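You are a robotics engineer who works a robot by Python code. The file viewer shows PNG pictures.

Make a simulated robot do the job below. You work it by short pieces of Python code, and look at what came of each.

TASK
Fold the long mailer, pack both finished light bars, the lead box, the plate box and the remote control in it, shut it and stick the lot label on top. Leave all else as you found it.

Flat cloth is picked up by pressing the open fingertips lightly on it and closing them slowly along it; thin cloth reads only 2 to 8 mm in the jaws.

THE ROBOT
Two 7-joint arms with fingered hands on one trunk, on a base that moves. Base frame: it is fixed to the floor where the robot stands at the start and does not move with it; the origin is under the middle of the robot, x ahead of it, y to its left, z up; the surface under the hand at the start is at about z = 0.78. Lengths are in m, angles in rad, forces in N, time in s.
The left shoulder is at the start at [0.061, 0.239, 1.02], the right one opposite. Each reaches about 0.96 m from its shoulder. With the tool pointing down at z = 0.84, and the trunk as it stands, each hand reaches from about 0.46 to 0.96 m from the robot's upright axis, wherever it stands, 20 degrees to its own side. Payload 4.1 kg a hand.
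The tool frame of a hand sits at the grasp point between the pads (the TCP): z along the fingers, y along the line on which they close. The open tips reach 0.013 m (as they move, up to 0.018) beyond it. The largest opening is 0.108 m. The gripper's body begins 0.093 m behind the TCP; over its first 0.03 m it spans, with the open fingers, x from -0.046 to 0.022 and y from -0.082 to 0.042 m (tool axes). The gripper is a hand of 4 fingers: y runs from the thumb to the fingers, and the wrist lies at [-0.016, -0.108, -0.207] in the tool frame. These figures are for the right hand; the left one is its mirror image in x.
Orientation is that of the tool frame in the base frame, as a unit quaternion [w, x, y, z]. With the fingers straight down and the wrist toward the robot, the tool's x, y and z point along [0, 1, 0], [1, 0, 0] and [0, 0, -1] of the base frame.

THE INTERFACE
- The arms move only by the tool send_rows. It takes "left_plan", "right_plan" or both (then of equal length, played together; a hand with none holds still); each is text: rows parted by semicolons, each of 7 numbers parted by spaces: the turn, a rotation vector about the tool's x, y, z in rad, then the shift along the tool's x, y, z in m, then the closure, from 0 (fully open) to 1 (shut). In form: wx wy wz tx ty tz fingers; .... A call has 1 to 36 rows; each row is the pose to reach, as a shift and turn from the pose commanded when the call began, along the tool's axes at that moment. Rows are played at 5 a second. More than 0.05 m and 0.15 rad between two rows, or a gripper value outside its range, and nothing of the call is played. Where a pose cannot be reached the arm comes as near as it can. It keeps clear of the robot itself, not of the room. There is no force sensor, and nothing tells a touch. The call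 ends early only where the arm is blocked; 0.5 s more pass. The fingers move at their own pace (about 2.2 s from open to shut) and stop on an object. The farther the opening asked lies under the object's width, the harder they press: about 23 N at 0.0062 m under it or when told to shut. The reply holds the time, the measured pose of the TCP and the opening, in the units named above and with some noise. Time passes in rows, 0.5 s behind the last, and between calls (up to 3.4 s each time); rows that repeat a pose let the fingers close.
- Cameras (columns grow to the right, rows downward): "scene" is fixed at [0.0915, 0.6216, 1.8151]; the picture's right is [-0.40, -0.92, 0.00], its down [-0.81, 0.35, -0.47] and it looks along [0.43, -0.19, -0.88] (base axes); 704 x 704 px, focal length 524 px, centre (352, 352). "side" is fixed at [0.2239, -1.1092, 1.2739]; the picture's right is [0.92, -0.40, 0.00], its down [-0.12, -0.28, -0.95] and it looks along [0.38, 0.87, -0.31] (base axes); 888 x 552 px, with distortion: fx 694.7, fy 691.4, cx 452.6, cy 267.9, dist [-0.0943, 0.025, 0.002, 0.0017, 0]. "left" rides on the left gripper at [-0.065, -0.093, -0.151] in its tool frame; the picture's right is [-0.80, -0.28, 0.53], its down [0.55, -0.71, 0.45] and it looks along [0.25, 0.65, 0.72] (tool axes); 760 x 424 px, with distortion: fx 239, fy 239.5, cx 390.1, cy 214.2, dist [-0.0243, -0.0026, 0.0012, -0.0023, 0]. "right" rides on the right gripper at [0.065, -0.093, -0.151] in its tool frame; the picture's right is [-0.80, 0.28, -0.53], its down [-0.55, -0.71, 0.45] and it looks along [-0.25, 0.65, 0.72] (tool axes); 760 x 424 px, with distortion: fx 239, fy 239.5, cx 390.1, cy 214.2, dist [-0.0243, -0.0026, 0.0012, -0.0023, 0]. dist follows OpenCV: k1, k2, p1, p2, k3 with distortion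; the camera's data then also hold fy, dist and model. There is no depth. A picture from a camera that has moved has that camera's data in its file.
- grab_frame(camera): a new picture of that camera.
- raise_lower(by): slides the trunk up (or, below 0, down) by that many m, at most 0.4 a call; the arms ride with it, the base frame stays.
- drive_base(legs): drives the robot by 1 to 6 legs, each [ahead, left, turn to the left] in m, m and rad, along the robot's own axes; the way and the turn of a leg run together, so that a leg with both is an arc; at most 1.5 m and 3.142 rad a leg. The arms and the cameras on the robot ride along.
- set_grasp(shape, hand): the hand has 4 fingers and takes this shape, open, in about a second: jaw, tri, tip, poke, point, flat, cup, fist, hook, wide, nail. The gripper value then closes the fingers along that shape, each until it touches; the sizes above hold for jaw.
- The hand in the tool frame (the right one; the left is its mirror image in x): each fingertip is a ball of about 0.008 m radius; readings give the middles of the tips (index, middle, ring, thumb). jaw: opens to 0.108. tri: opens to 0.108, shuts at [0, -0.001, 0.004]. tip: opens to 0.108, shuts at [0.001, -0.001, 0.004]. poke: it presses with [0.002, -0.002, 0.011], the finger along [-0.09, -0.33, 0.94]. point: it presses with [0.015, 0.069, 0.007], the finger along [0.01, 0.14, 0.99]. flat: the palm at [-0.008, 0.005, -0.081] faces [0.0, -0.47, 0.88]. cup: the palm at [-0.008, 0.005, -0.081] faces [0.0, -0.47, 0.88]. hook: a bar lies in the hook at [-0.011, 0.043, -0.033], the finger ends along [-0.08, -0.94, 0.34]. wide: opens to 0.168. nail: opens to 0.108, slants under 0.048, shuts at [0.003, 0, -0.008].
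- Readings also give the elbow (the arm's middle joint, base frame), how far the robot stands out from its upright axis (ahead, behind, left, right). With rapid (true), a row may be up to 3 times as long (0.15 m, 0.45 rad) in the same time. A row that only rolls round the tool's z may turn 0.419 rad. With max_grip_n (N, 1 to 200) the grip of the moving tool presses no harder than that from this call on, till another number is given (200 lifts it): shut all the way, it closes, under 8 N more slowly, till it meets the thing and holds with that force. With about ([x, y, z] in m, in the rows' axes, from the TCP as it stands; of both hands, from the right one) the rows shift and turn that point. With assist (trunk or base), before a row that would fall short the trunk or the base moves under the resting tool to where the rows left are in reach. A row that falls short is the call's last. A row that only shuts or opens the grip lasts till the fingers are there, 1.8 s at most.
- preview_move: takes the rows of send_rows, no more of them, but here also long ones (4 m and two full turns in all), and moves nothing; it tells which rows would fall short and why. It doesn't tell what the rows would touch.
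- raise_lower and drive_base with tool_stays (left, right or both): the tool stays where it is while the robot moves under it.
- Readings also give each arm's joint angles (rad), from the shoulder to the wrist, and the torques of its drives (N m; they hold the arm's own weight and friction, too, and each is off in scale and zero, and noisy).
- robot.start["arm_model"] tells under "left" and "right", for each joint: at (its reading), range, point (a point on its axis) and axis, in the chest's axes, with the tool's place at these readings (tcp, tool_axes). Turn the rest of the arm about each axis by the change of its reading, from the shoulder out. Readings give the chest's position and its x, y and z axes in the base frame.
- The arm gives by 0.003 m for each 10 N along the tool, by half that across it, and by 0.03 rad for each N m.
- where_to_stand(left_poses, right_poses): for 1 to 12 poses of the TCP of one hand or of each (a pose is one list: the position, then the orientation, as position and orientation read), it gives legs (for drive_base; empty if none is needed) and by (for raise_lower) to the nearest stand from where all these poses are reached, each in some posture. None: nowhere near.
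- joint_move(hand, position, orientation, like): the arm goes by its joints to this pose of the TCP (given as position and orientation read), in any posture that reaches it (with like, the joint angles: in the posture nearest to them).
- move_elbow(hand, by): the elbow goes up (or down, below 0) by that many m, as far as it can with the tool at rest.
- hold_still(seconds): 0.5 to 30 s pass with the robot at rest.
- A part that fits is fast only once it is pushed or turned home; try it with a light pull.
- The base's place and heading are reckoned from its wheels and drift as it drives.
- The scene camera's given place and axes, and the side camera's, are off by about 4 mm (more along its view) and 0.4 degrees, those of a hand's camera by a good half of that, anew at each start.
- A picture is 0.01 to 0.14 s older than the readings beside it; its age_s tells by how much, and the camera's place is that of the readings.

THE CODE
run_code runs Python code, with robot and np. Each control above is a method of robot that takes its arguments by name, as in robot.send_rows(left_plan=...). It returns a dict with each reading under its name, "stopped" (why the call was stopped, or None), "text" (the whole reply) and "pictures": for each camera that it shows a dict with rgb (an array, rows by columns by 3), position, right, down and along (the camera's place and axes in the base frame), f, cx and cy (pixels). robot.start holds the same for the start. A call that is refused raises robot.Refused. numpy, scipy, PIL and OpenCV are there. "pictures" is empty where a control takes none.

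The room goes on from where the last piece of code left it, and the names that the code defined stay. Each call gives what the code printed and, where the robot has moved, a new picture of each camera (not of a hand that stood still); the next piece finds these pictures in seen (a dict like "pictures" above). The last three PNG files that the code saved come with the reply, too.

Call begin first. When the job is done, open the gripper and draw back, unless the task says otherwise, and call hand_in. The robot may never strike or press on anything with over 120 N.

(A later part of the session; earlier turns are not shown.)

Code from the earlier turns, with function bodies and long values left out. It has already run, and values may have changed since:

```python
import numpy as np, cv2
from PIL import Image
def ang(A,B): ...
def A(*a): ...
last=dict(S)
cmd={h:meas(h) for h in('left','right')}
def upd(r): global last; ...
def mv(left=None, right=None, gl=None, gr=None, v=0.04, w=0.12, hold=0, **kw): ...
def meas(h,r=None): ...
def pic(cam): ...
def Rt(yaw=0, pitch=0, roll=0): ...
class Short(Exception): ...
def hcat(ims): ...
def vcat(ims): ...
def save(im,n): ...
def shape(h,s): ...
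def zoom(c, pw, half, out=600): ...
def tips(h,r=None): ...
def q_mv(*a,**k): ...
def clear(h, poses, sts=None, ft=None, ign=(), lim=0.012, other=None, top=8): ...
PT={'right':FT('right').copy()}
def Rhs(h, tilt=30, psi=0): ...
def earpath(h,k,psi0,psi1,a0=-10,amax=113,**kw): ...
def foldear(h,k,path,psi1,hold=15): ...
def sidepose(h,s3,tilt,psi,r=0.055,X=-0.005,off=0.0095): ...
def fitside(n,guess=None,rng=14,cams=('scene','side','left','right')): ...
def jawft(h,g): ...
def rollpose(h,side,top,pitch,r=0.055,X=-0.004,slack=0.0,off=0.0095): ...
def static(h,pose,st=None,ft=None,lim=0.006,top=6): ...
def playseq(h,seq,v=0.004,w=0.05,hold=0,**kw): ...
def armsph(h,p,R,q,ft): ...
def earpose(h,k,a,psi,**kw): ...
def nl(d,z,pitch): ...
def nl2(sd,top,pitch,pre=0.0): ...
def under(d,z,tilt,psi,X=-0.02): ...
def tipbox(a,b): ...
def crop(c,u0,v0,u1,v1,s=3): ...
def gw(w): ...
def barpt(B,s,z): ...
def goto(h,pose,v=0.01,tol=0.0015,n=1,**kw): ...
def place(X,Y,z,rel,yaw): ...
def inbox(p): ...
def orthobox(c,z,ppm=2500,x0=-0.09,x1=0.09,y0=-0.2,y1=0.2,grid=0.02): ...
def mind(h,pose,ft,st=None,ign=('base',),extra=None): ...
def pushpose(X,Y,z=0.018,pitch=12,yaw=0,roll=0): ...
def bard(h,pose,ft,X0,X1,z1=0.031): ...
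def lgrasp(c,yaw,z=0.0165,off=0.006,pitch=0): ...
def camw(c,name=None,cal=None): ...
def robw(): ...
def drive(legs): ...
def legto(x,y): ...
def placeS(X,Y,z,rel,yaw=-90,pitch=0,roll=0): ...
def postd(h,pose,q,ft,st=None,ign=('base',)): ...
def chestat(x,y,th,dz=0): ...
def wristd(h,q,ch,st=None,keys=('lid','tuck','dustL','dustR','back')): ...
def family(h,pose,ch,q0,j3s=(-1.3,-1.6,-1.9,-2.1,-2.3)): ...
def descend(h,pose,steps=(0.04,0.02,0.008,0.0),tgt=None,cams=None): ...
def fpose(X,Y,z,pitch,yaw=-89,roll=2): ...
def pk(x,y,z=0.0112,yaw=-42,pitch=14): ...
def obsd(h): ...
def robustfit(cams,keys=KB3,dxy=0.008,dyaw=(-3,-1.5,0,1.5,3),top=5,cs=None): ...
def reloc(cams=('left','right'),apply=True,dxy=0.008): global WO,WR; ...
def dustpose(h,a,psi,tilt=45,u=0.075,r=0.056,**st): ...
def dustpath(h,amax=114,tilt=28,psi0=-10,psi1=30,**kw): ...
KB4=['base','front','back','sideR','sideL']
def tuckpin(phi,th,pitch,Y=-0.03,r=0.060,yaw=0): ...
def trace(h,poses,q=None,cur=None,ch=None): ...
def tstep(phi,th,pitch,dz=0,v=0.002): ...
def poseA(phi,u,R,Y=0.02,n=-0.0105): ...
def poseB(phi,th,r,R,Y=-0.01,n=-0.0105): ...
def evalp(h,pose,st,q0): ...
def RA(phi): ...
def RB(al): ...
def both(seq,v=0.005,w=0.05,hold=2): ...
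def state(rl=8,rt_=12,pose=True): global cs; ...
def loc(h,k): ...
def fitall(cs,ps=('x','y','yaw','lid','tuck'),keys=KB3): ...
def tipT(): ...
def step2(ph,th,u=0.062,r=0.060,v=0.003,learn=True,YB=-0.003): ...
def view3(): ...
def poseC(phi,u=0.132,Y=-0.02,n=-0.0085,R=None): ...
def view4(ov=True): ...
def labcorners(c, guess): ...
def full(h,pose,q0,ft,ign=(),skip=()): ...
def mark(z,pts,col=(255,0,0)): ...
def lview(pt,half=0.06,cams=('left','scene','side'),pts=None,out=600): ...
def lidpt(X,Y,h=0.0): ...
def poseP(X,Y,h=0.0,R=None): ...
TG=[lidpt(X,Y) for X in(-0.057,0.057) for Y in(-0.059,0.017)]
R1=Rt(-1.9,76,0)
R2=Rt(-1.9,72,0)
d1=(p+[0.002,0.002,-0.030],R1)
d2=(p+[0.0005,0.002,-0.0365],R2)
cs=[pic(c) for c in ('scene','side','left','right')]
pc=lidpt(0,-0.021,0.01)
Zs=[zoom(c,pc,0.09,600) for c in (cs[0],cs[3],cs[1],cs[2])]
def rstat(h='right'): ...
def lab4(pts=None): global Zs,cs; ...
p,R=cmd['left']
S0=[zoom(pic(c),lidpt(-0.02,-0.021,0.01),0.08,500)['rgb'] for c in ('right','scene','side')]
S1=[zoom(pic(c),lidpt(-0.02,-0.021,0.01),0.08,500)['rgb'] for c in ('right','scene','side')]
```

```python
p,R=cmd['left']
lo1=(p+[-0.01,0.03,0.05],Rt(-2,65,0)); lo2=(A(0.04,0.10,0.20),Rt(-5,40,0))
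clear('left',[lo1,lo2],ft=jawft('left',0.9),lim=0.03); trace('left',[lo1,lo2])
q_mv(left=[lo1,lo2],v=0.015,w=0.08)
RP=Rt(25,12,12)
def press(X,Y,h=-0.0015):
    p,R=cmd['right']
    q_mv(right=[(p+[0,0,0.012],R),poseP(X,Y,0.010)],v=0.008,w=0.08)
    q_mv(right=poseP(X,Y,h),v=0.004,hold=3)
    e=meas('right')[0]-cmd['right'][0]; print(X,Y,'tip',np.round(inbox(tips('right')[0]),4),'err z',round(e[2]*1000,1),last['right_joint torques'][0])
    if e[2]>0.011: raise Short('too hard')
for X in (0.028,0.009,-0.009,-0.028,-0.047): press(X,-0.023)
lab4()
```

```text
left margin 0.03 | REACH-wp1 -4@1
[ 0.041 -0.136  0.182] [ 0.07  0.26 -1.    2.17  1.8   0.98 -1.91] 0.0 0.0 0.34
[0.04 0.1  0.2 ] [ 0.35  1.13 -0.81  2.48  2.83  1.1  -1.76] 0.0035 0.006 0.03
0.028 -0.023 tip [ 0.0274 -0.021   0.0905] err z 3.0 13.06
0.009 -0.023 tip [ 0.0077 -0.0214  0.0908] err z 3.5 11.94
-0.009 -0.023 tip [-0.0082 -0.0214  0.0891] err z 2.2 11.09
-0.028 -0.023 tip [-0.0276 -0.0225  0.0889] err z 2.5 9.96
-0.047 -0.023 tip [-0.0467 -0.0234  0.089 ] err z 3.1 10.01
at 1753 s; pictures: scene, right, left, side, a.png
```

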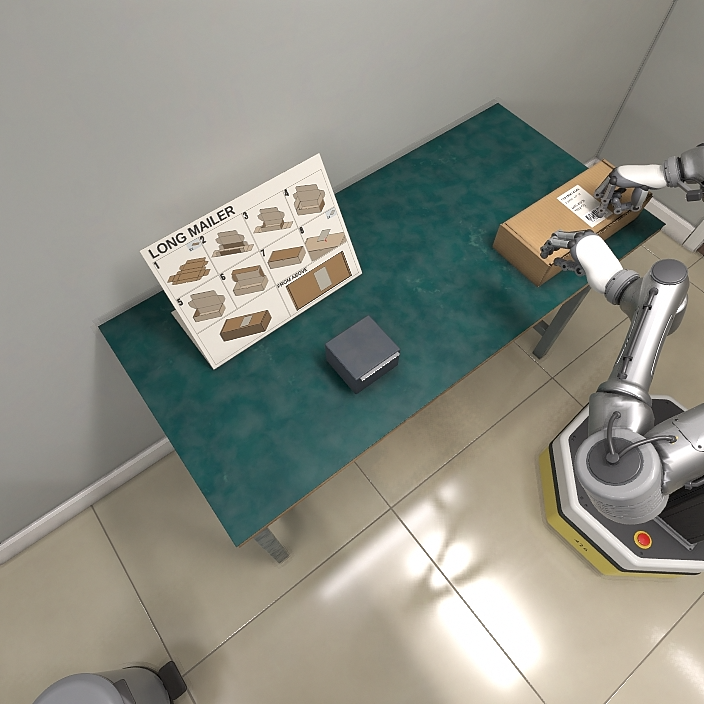

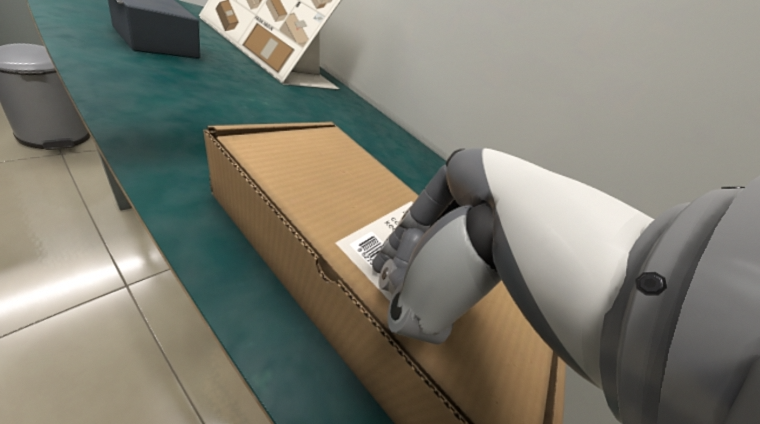

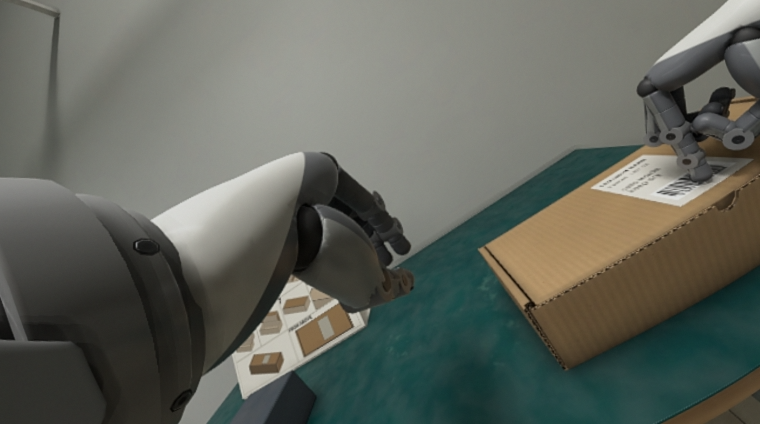

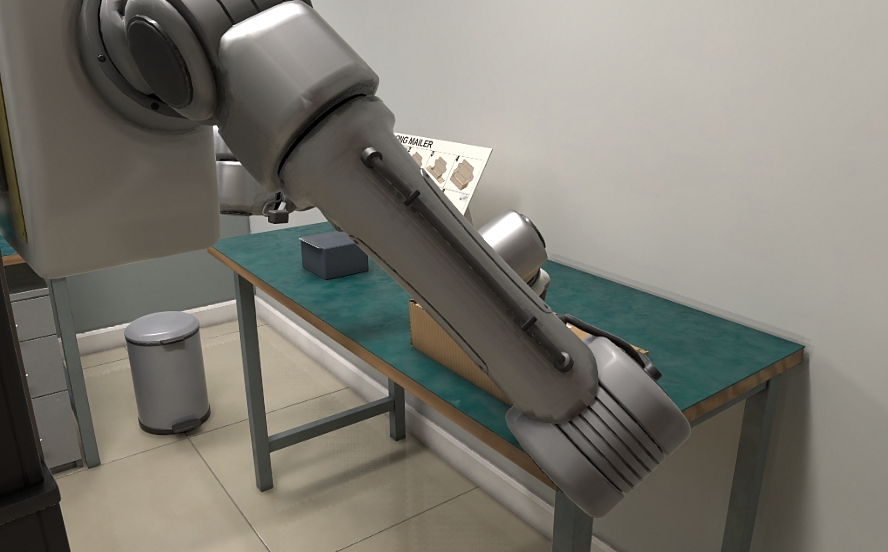

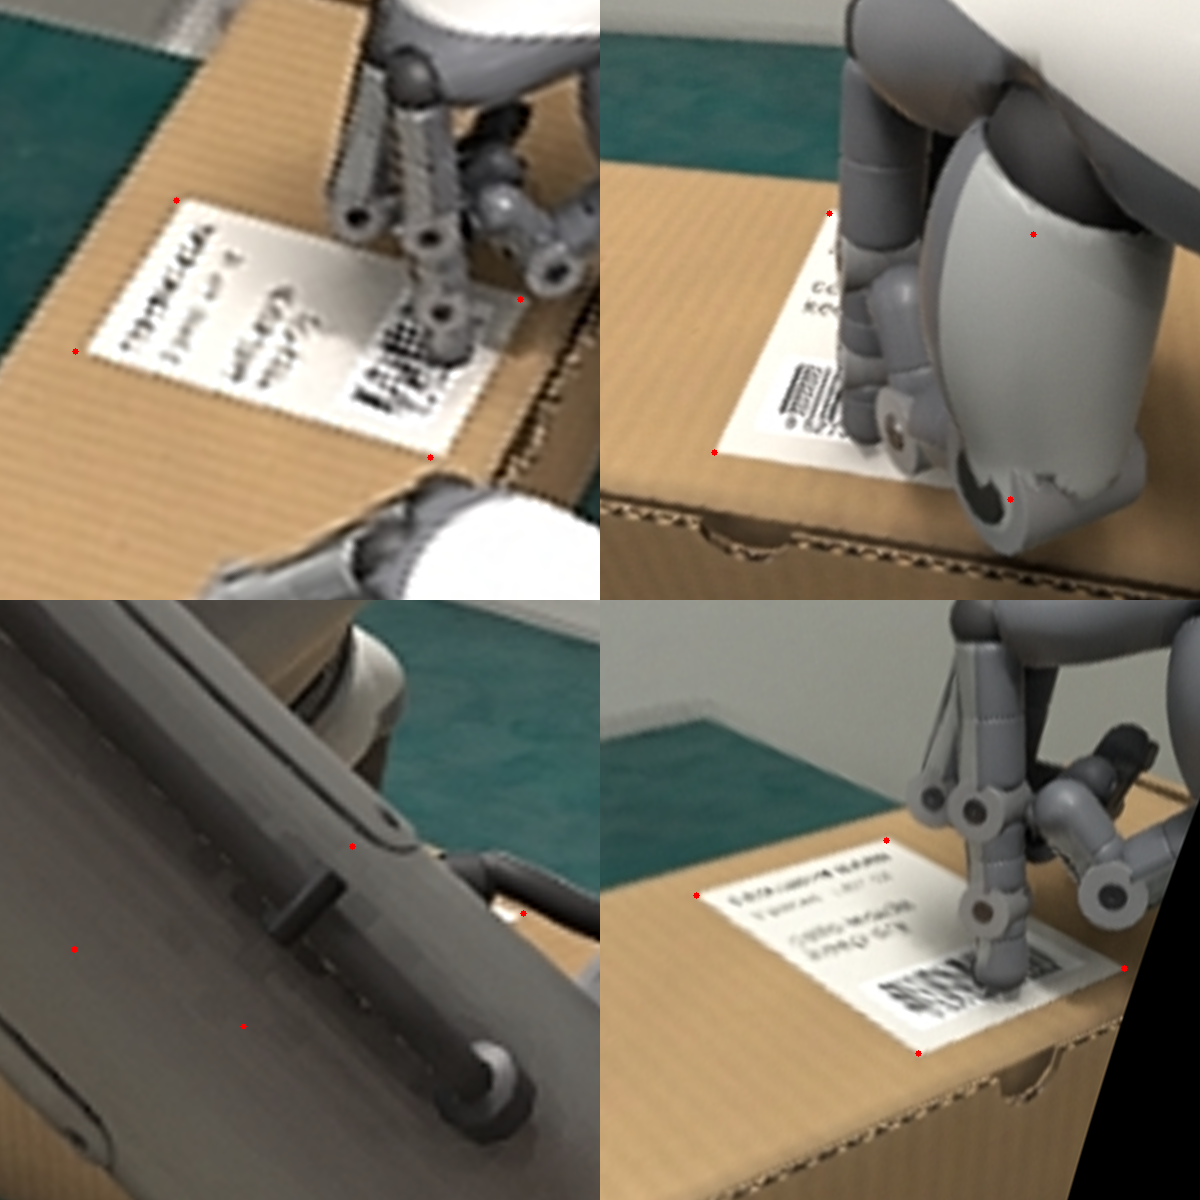

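```python
XS=(-0.048,-0.029,-0.010,0.010,0.029,0.047)
for X in XS: press(X,0.003,h=-0.004)
for X in XS[::-1]: press(X,-0.049,h=-0.004)
for X in XS: press(X,-0.023,h=-0.0045)
p,R=cmd['right']
q_mv(right=(p+[0,0,0.02],R),v=0.005); q_mv(right=(p+[-0.02,-0.10,0.08],R),v=0.012,hold=3)
lab4()
```

```text
-0.048 0.003 tip [-0.0475  0.0018  0.0891] err z 5.8 8.86
-0.029 0.003 tip [-0.0291  0.003   0.0892] err z 5.6 9.07
-0.01 0.003 tip [-0.0095  0.0026  0.0899] err z 6.1 9.9
0.01 0.003 tip [0.0096 0.004  0.0901] err z 5.2 11.36
0.029 0.003 tip [0.03   0.0039 0.0914] err z 5.8 11.32
0.047 0.003 tip [0.0473 0.0056 0.0914] err z 5.4 12.02
0.047 -0.049 tip [ 0.0464 -0.0489  0.0911] err z 5.1 11.5
0.029 -0.049 tip [ 0.0301 -0.0478  0.0913] err z 5.7 10.85
0.01 -0.049 tip [ 0.0111 -0.0485  0.0913] err z 6.2 10.55
-0.01 -0.049 tip [-0.0091 -0.048   0.0901] err z 5.8 9.65
-0.029 -0.049 tip [-0.0286 -0.05    0.0894] err z 5.2 9.26
-0.048 -0.049 tip [-0.0498 -0.0502  0.0889] err z 5.6 8.37
-0.048 -0.023 tip [-0.0491 -0.0214  0.0892] err z 5.6 8.59
-0.029 -0.023 tip [-0.0312 -0.023   0.0897] err z 6.5 8.85
-0.01 -0.023 tip [-0.0108 -0.0215  0.089 ] err z 5.9 9.47
0.01 -0.023 tip [ 0.0092 -0.0233  0.0895] err z 5.1 9.52
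0.029 -0.023 tip [ 0.0274 -0.0223  0.0903] err z 5.3 11.73
0.047 -0.023 tip [ 0.0463 -0.0227  0.0906] err z 4.8 11.28
at 1811 s; pictures: scene, right, side, a.png
```

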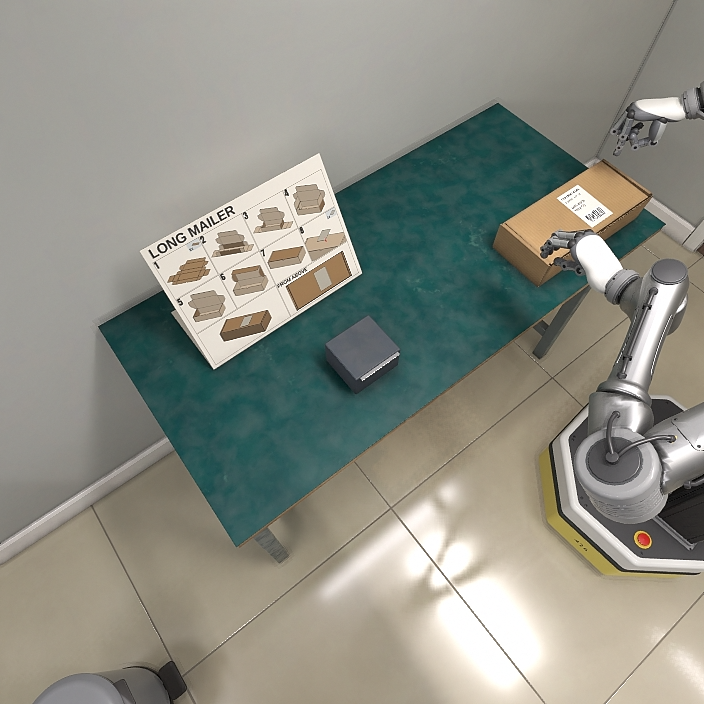

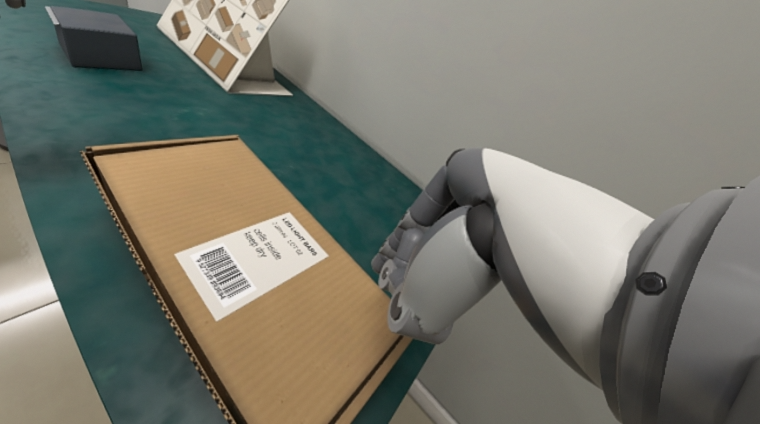

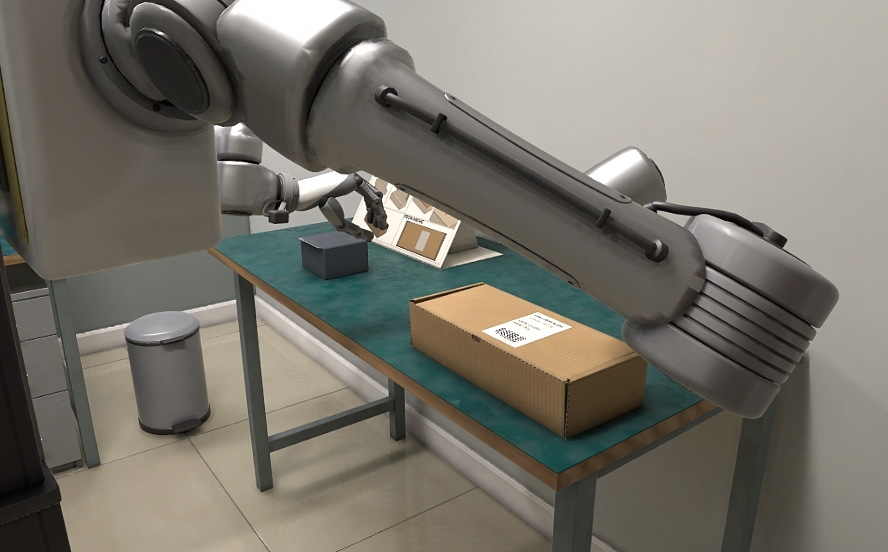

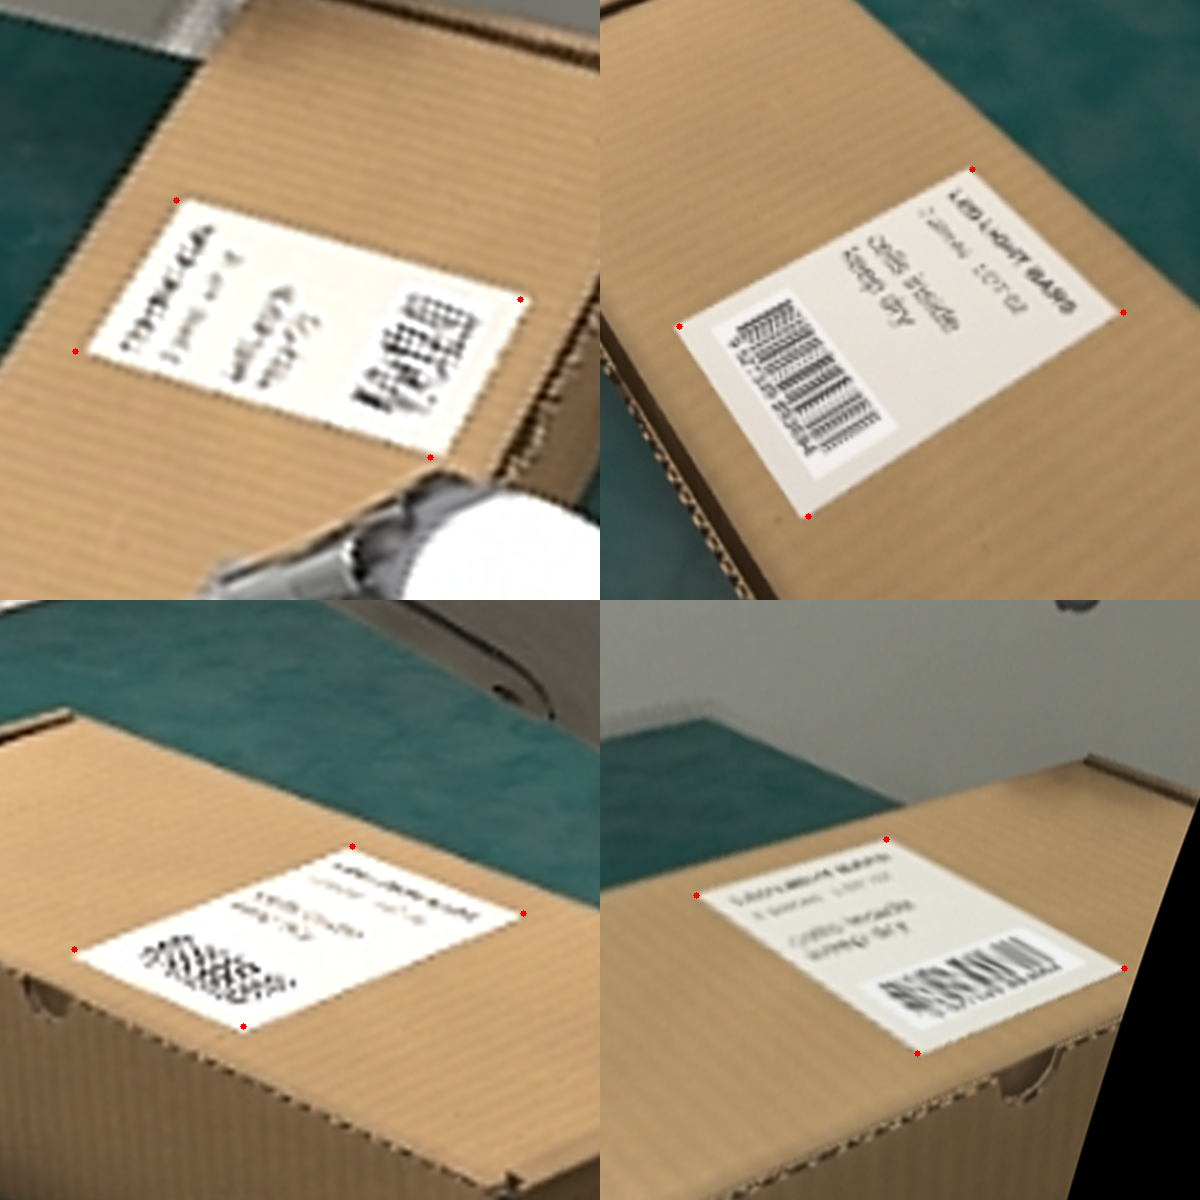

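```python
p,R=cmd['left']; lf=(A(0.08,0.22,0.27),R)
pr,Rr=cmd['right']; rf=(A(0.12,-0.42,0.28),Rr)
trace('left',[lf]); trace('right',[rf])
mv(left=lf,right=rf,v=0.015,w=0.08)
q_mv(gl=0,hold=8,max_grip_n=200); shape('right','jaw')
upd(robot.hold_still(seconds=20))
cs=[pic(c) for c in ('scene','side','left','right')]
s0=np.array(Image.open('start_scene.png').convert('RGB'))
save(hcat([s0,cs[0]['rgb']]),'a.png')
fitall(cs,ps=('x','y','yaw','lid'),keys=KB4+['lid'])
print(last['left_finger_gap'],last['right_finger_gap'])
```

```text
[0.08 0.22 0.27] [ 1.14  1.6  -1.57  2.44  2.83  0.94 -1.18] 0.0 0.0 0.03
[ 0.12 -0.42  0.28] [ 0.46  1.59 -0.73  2.28  0.98 -0.51  0.83] 0.0 0.0 0.23
left at [0.0794 0.219  0.2724] err mm [-0.6 -1.   2.4] ang 0.004 gap 0.0106
right at [ 0.1184 -0.4173  0.2802] err mm [-1.6  2.7  0.2] ang 0.009 gap 0.0
right jaw None [[0.0079, 0.0559, 0.0051], [-0.0103, 0.0539, 0.004], [-0.0278, 0.0534, 0.0006], [-0.0075, -0.059, 0.0036]] 0.1015
{'x': 0.1394, 'y': -0.1477, 'yaw': -1.3, 'lid': 92.6} 360.4
0.1038 0.1053
at 1842 s; pictures: scene, right, left, side, a.png
```

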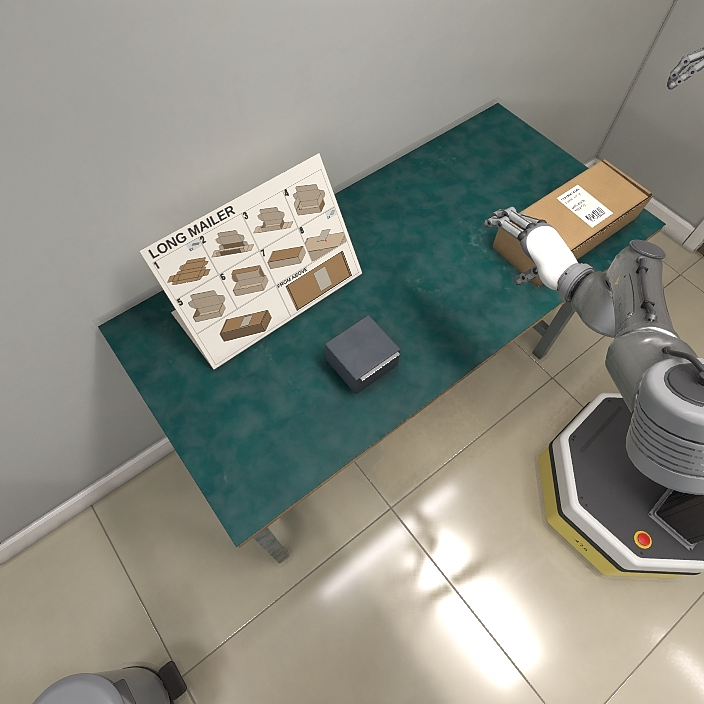

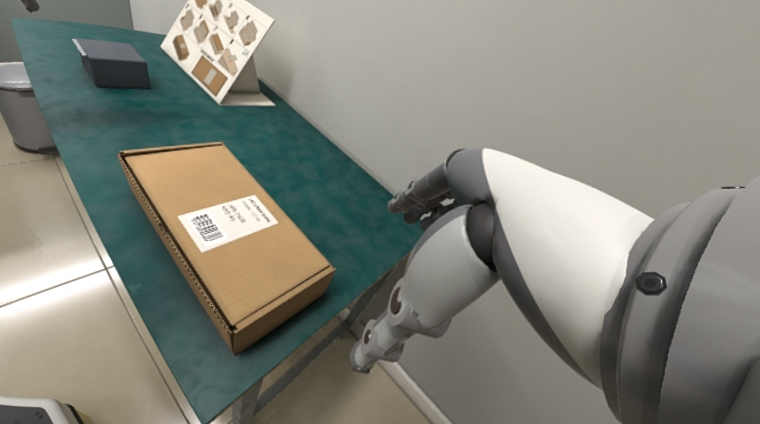

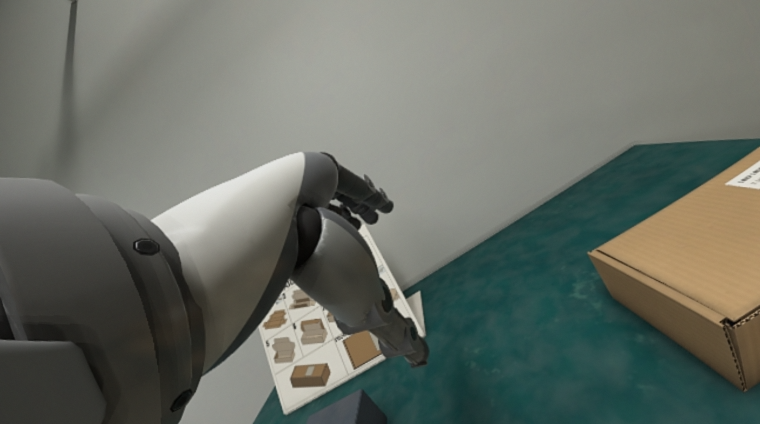

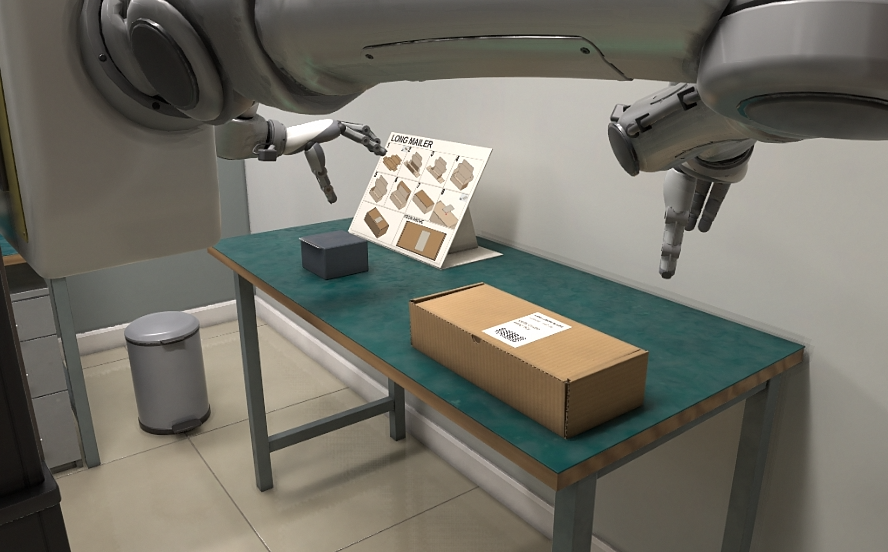

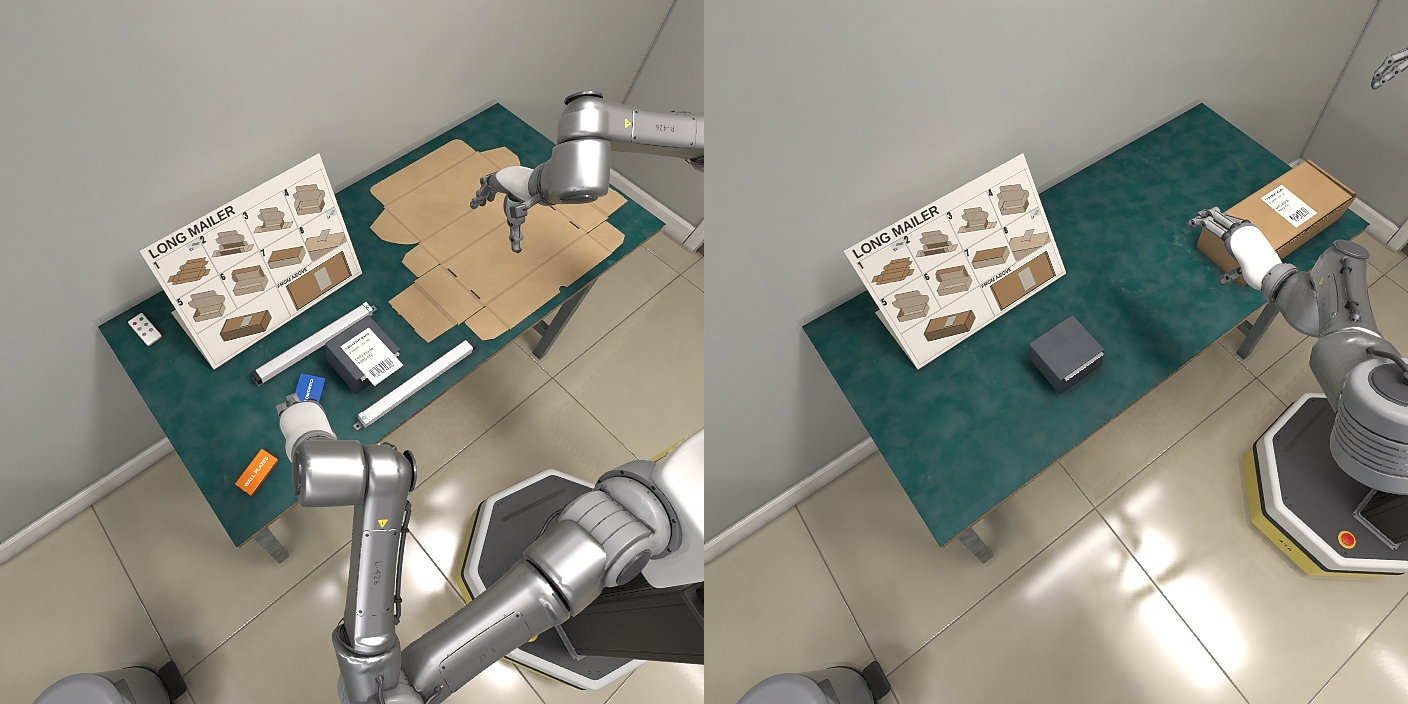

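Request:
hand_in()

```text
Handed in.
```

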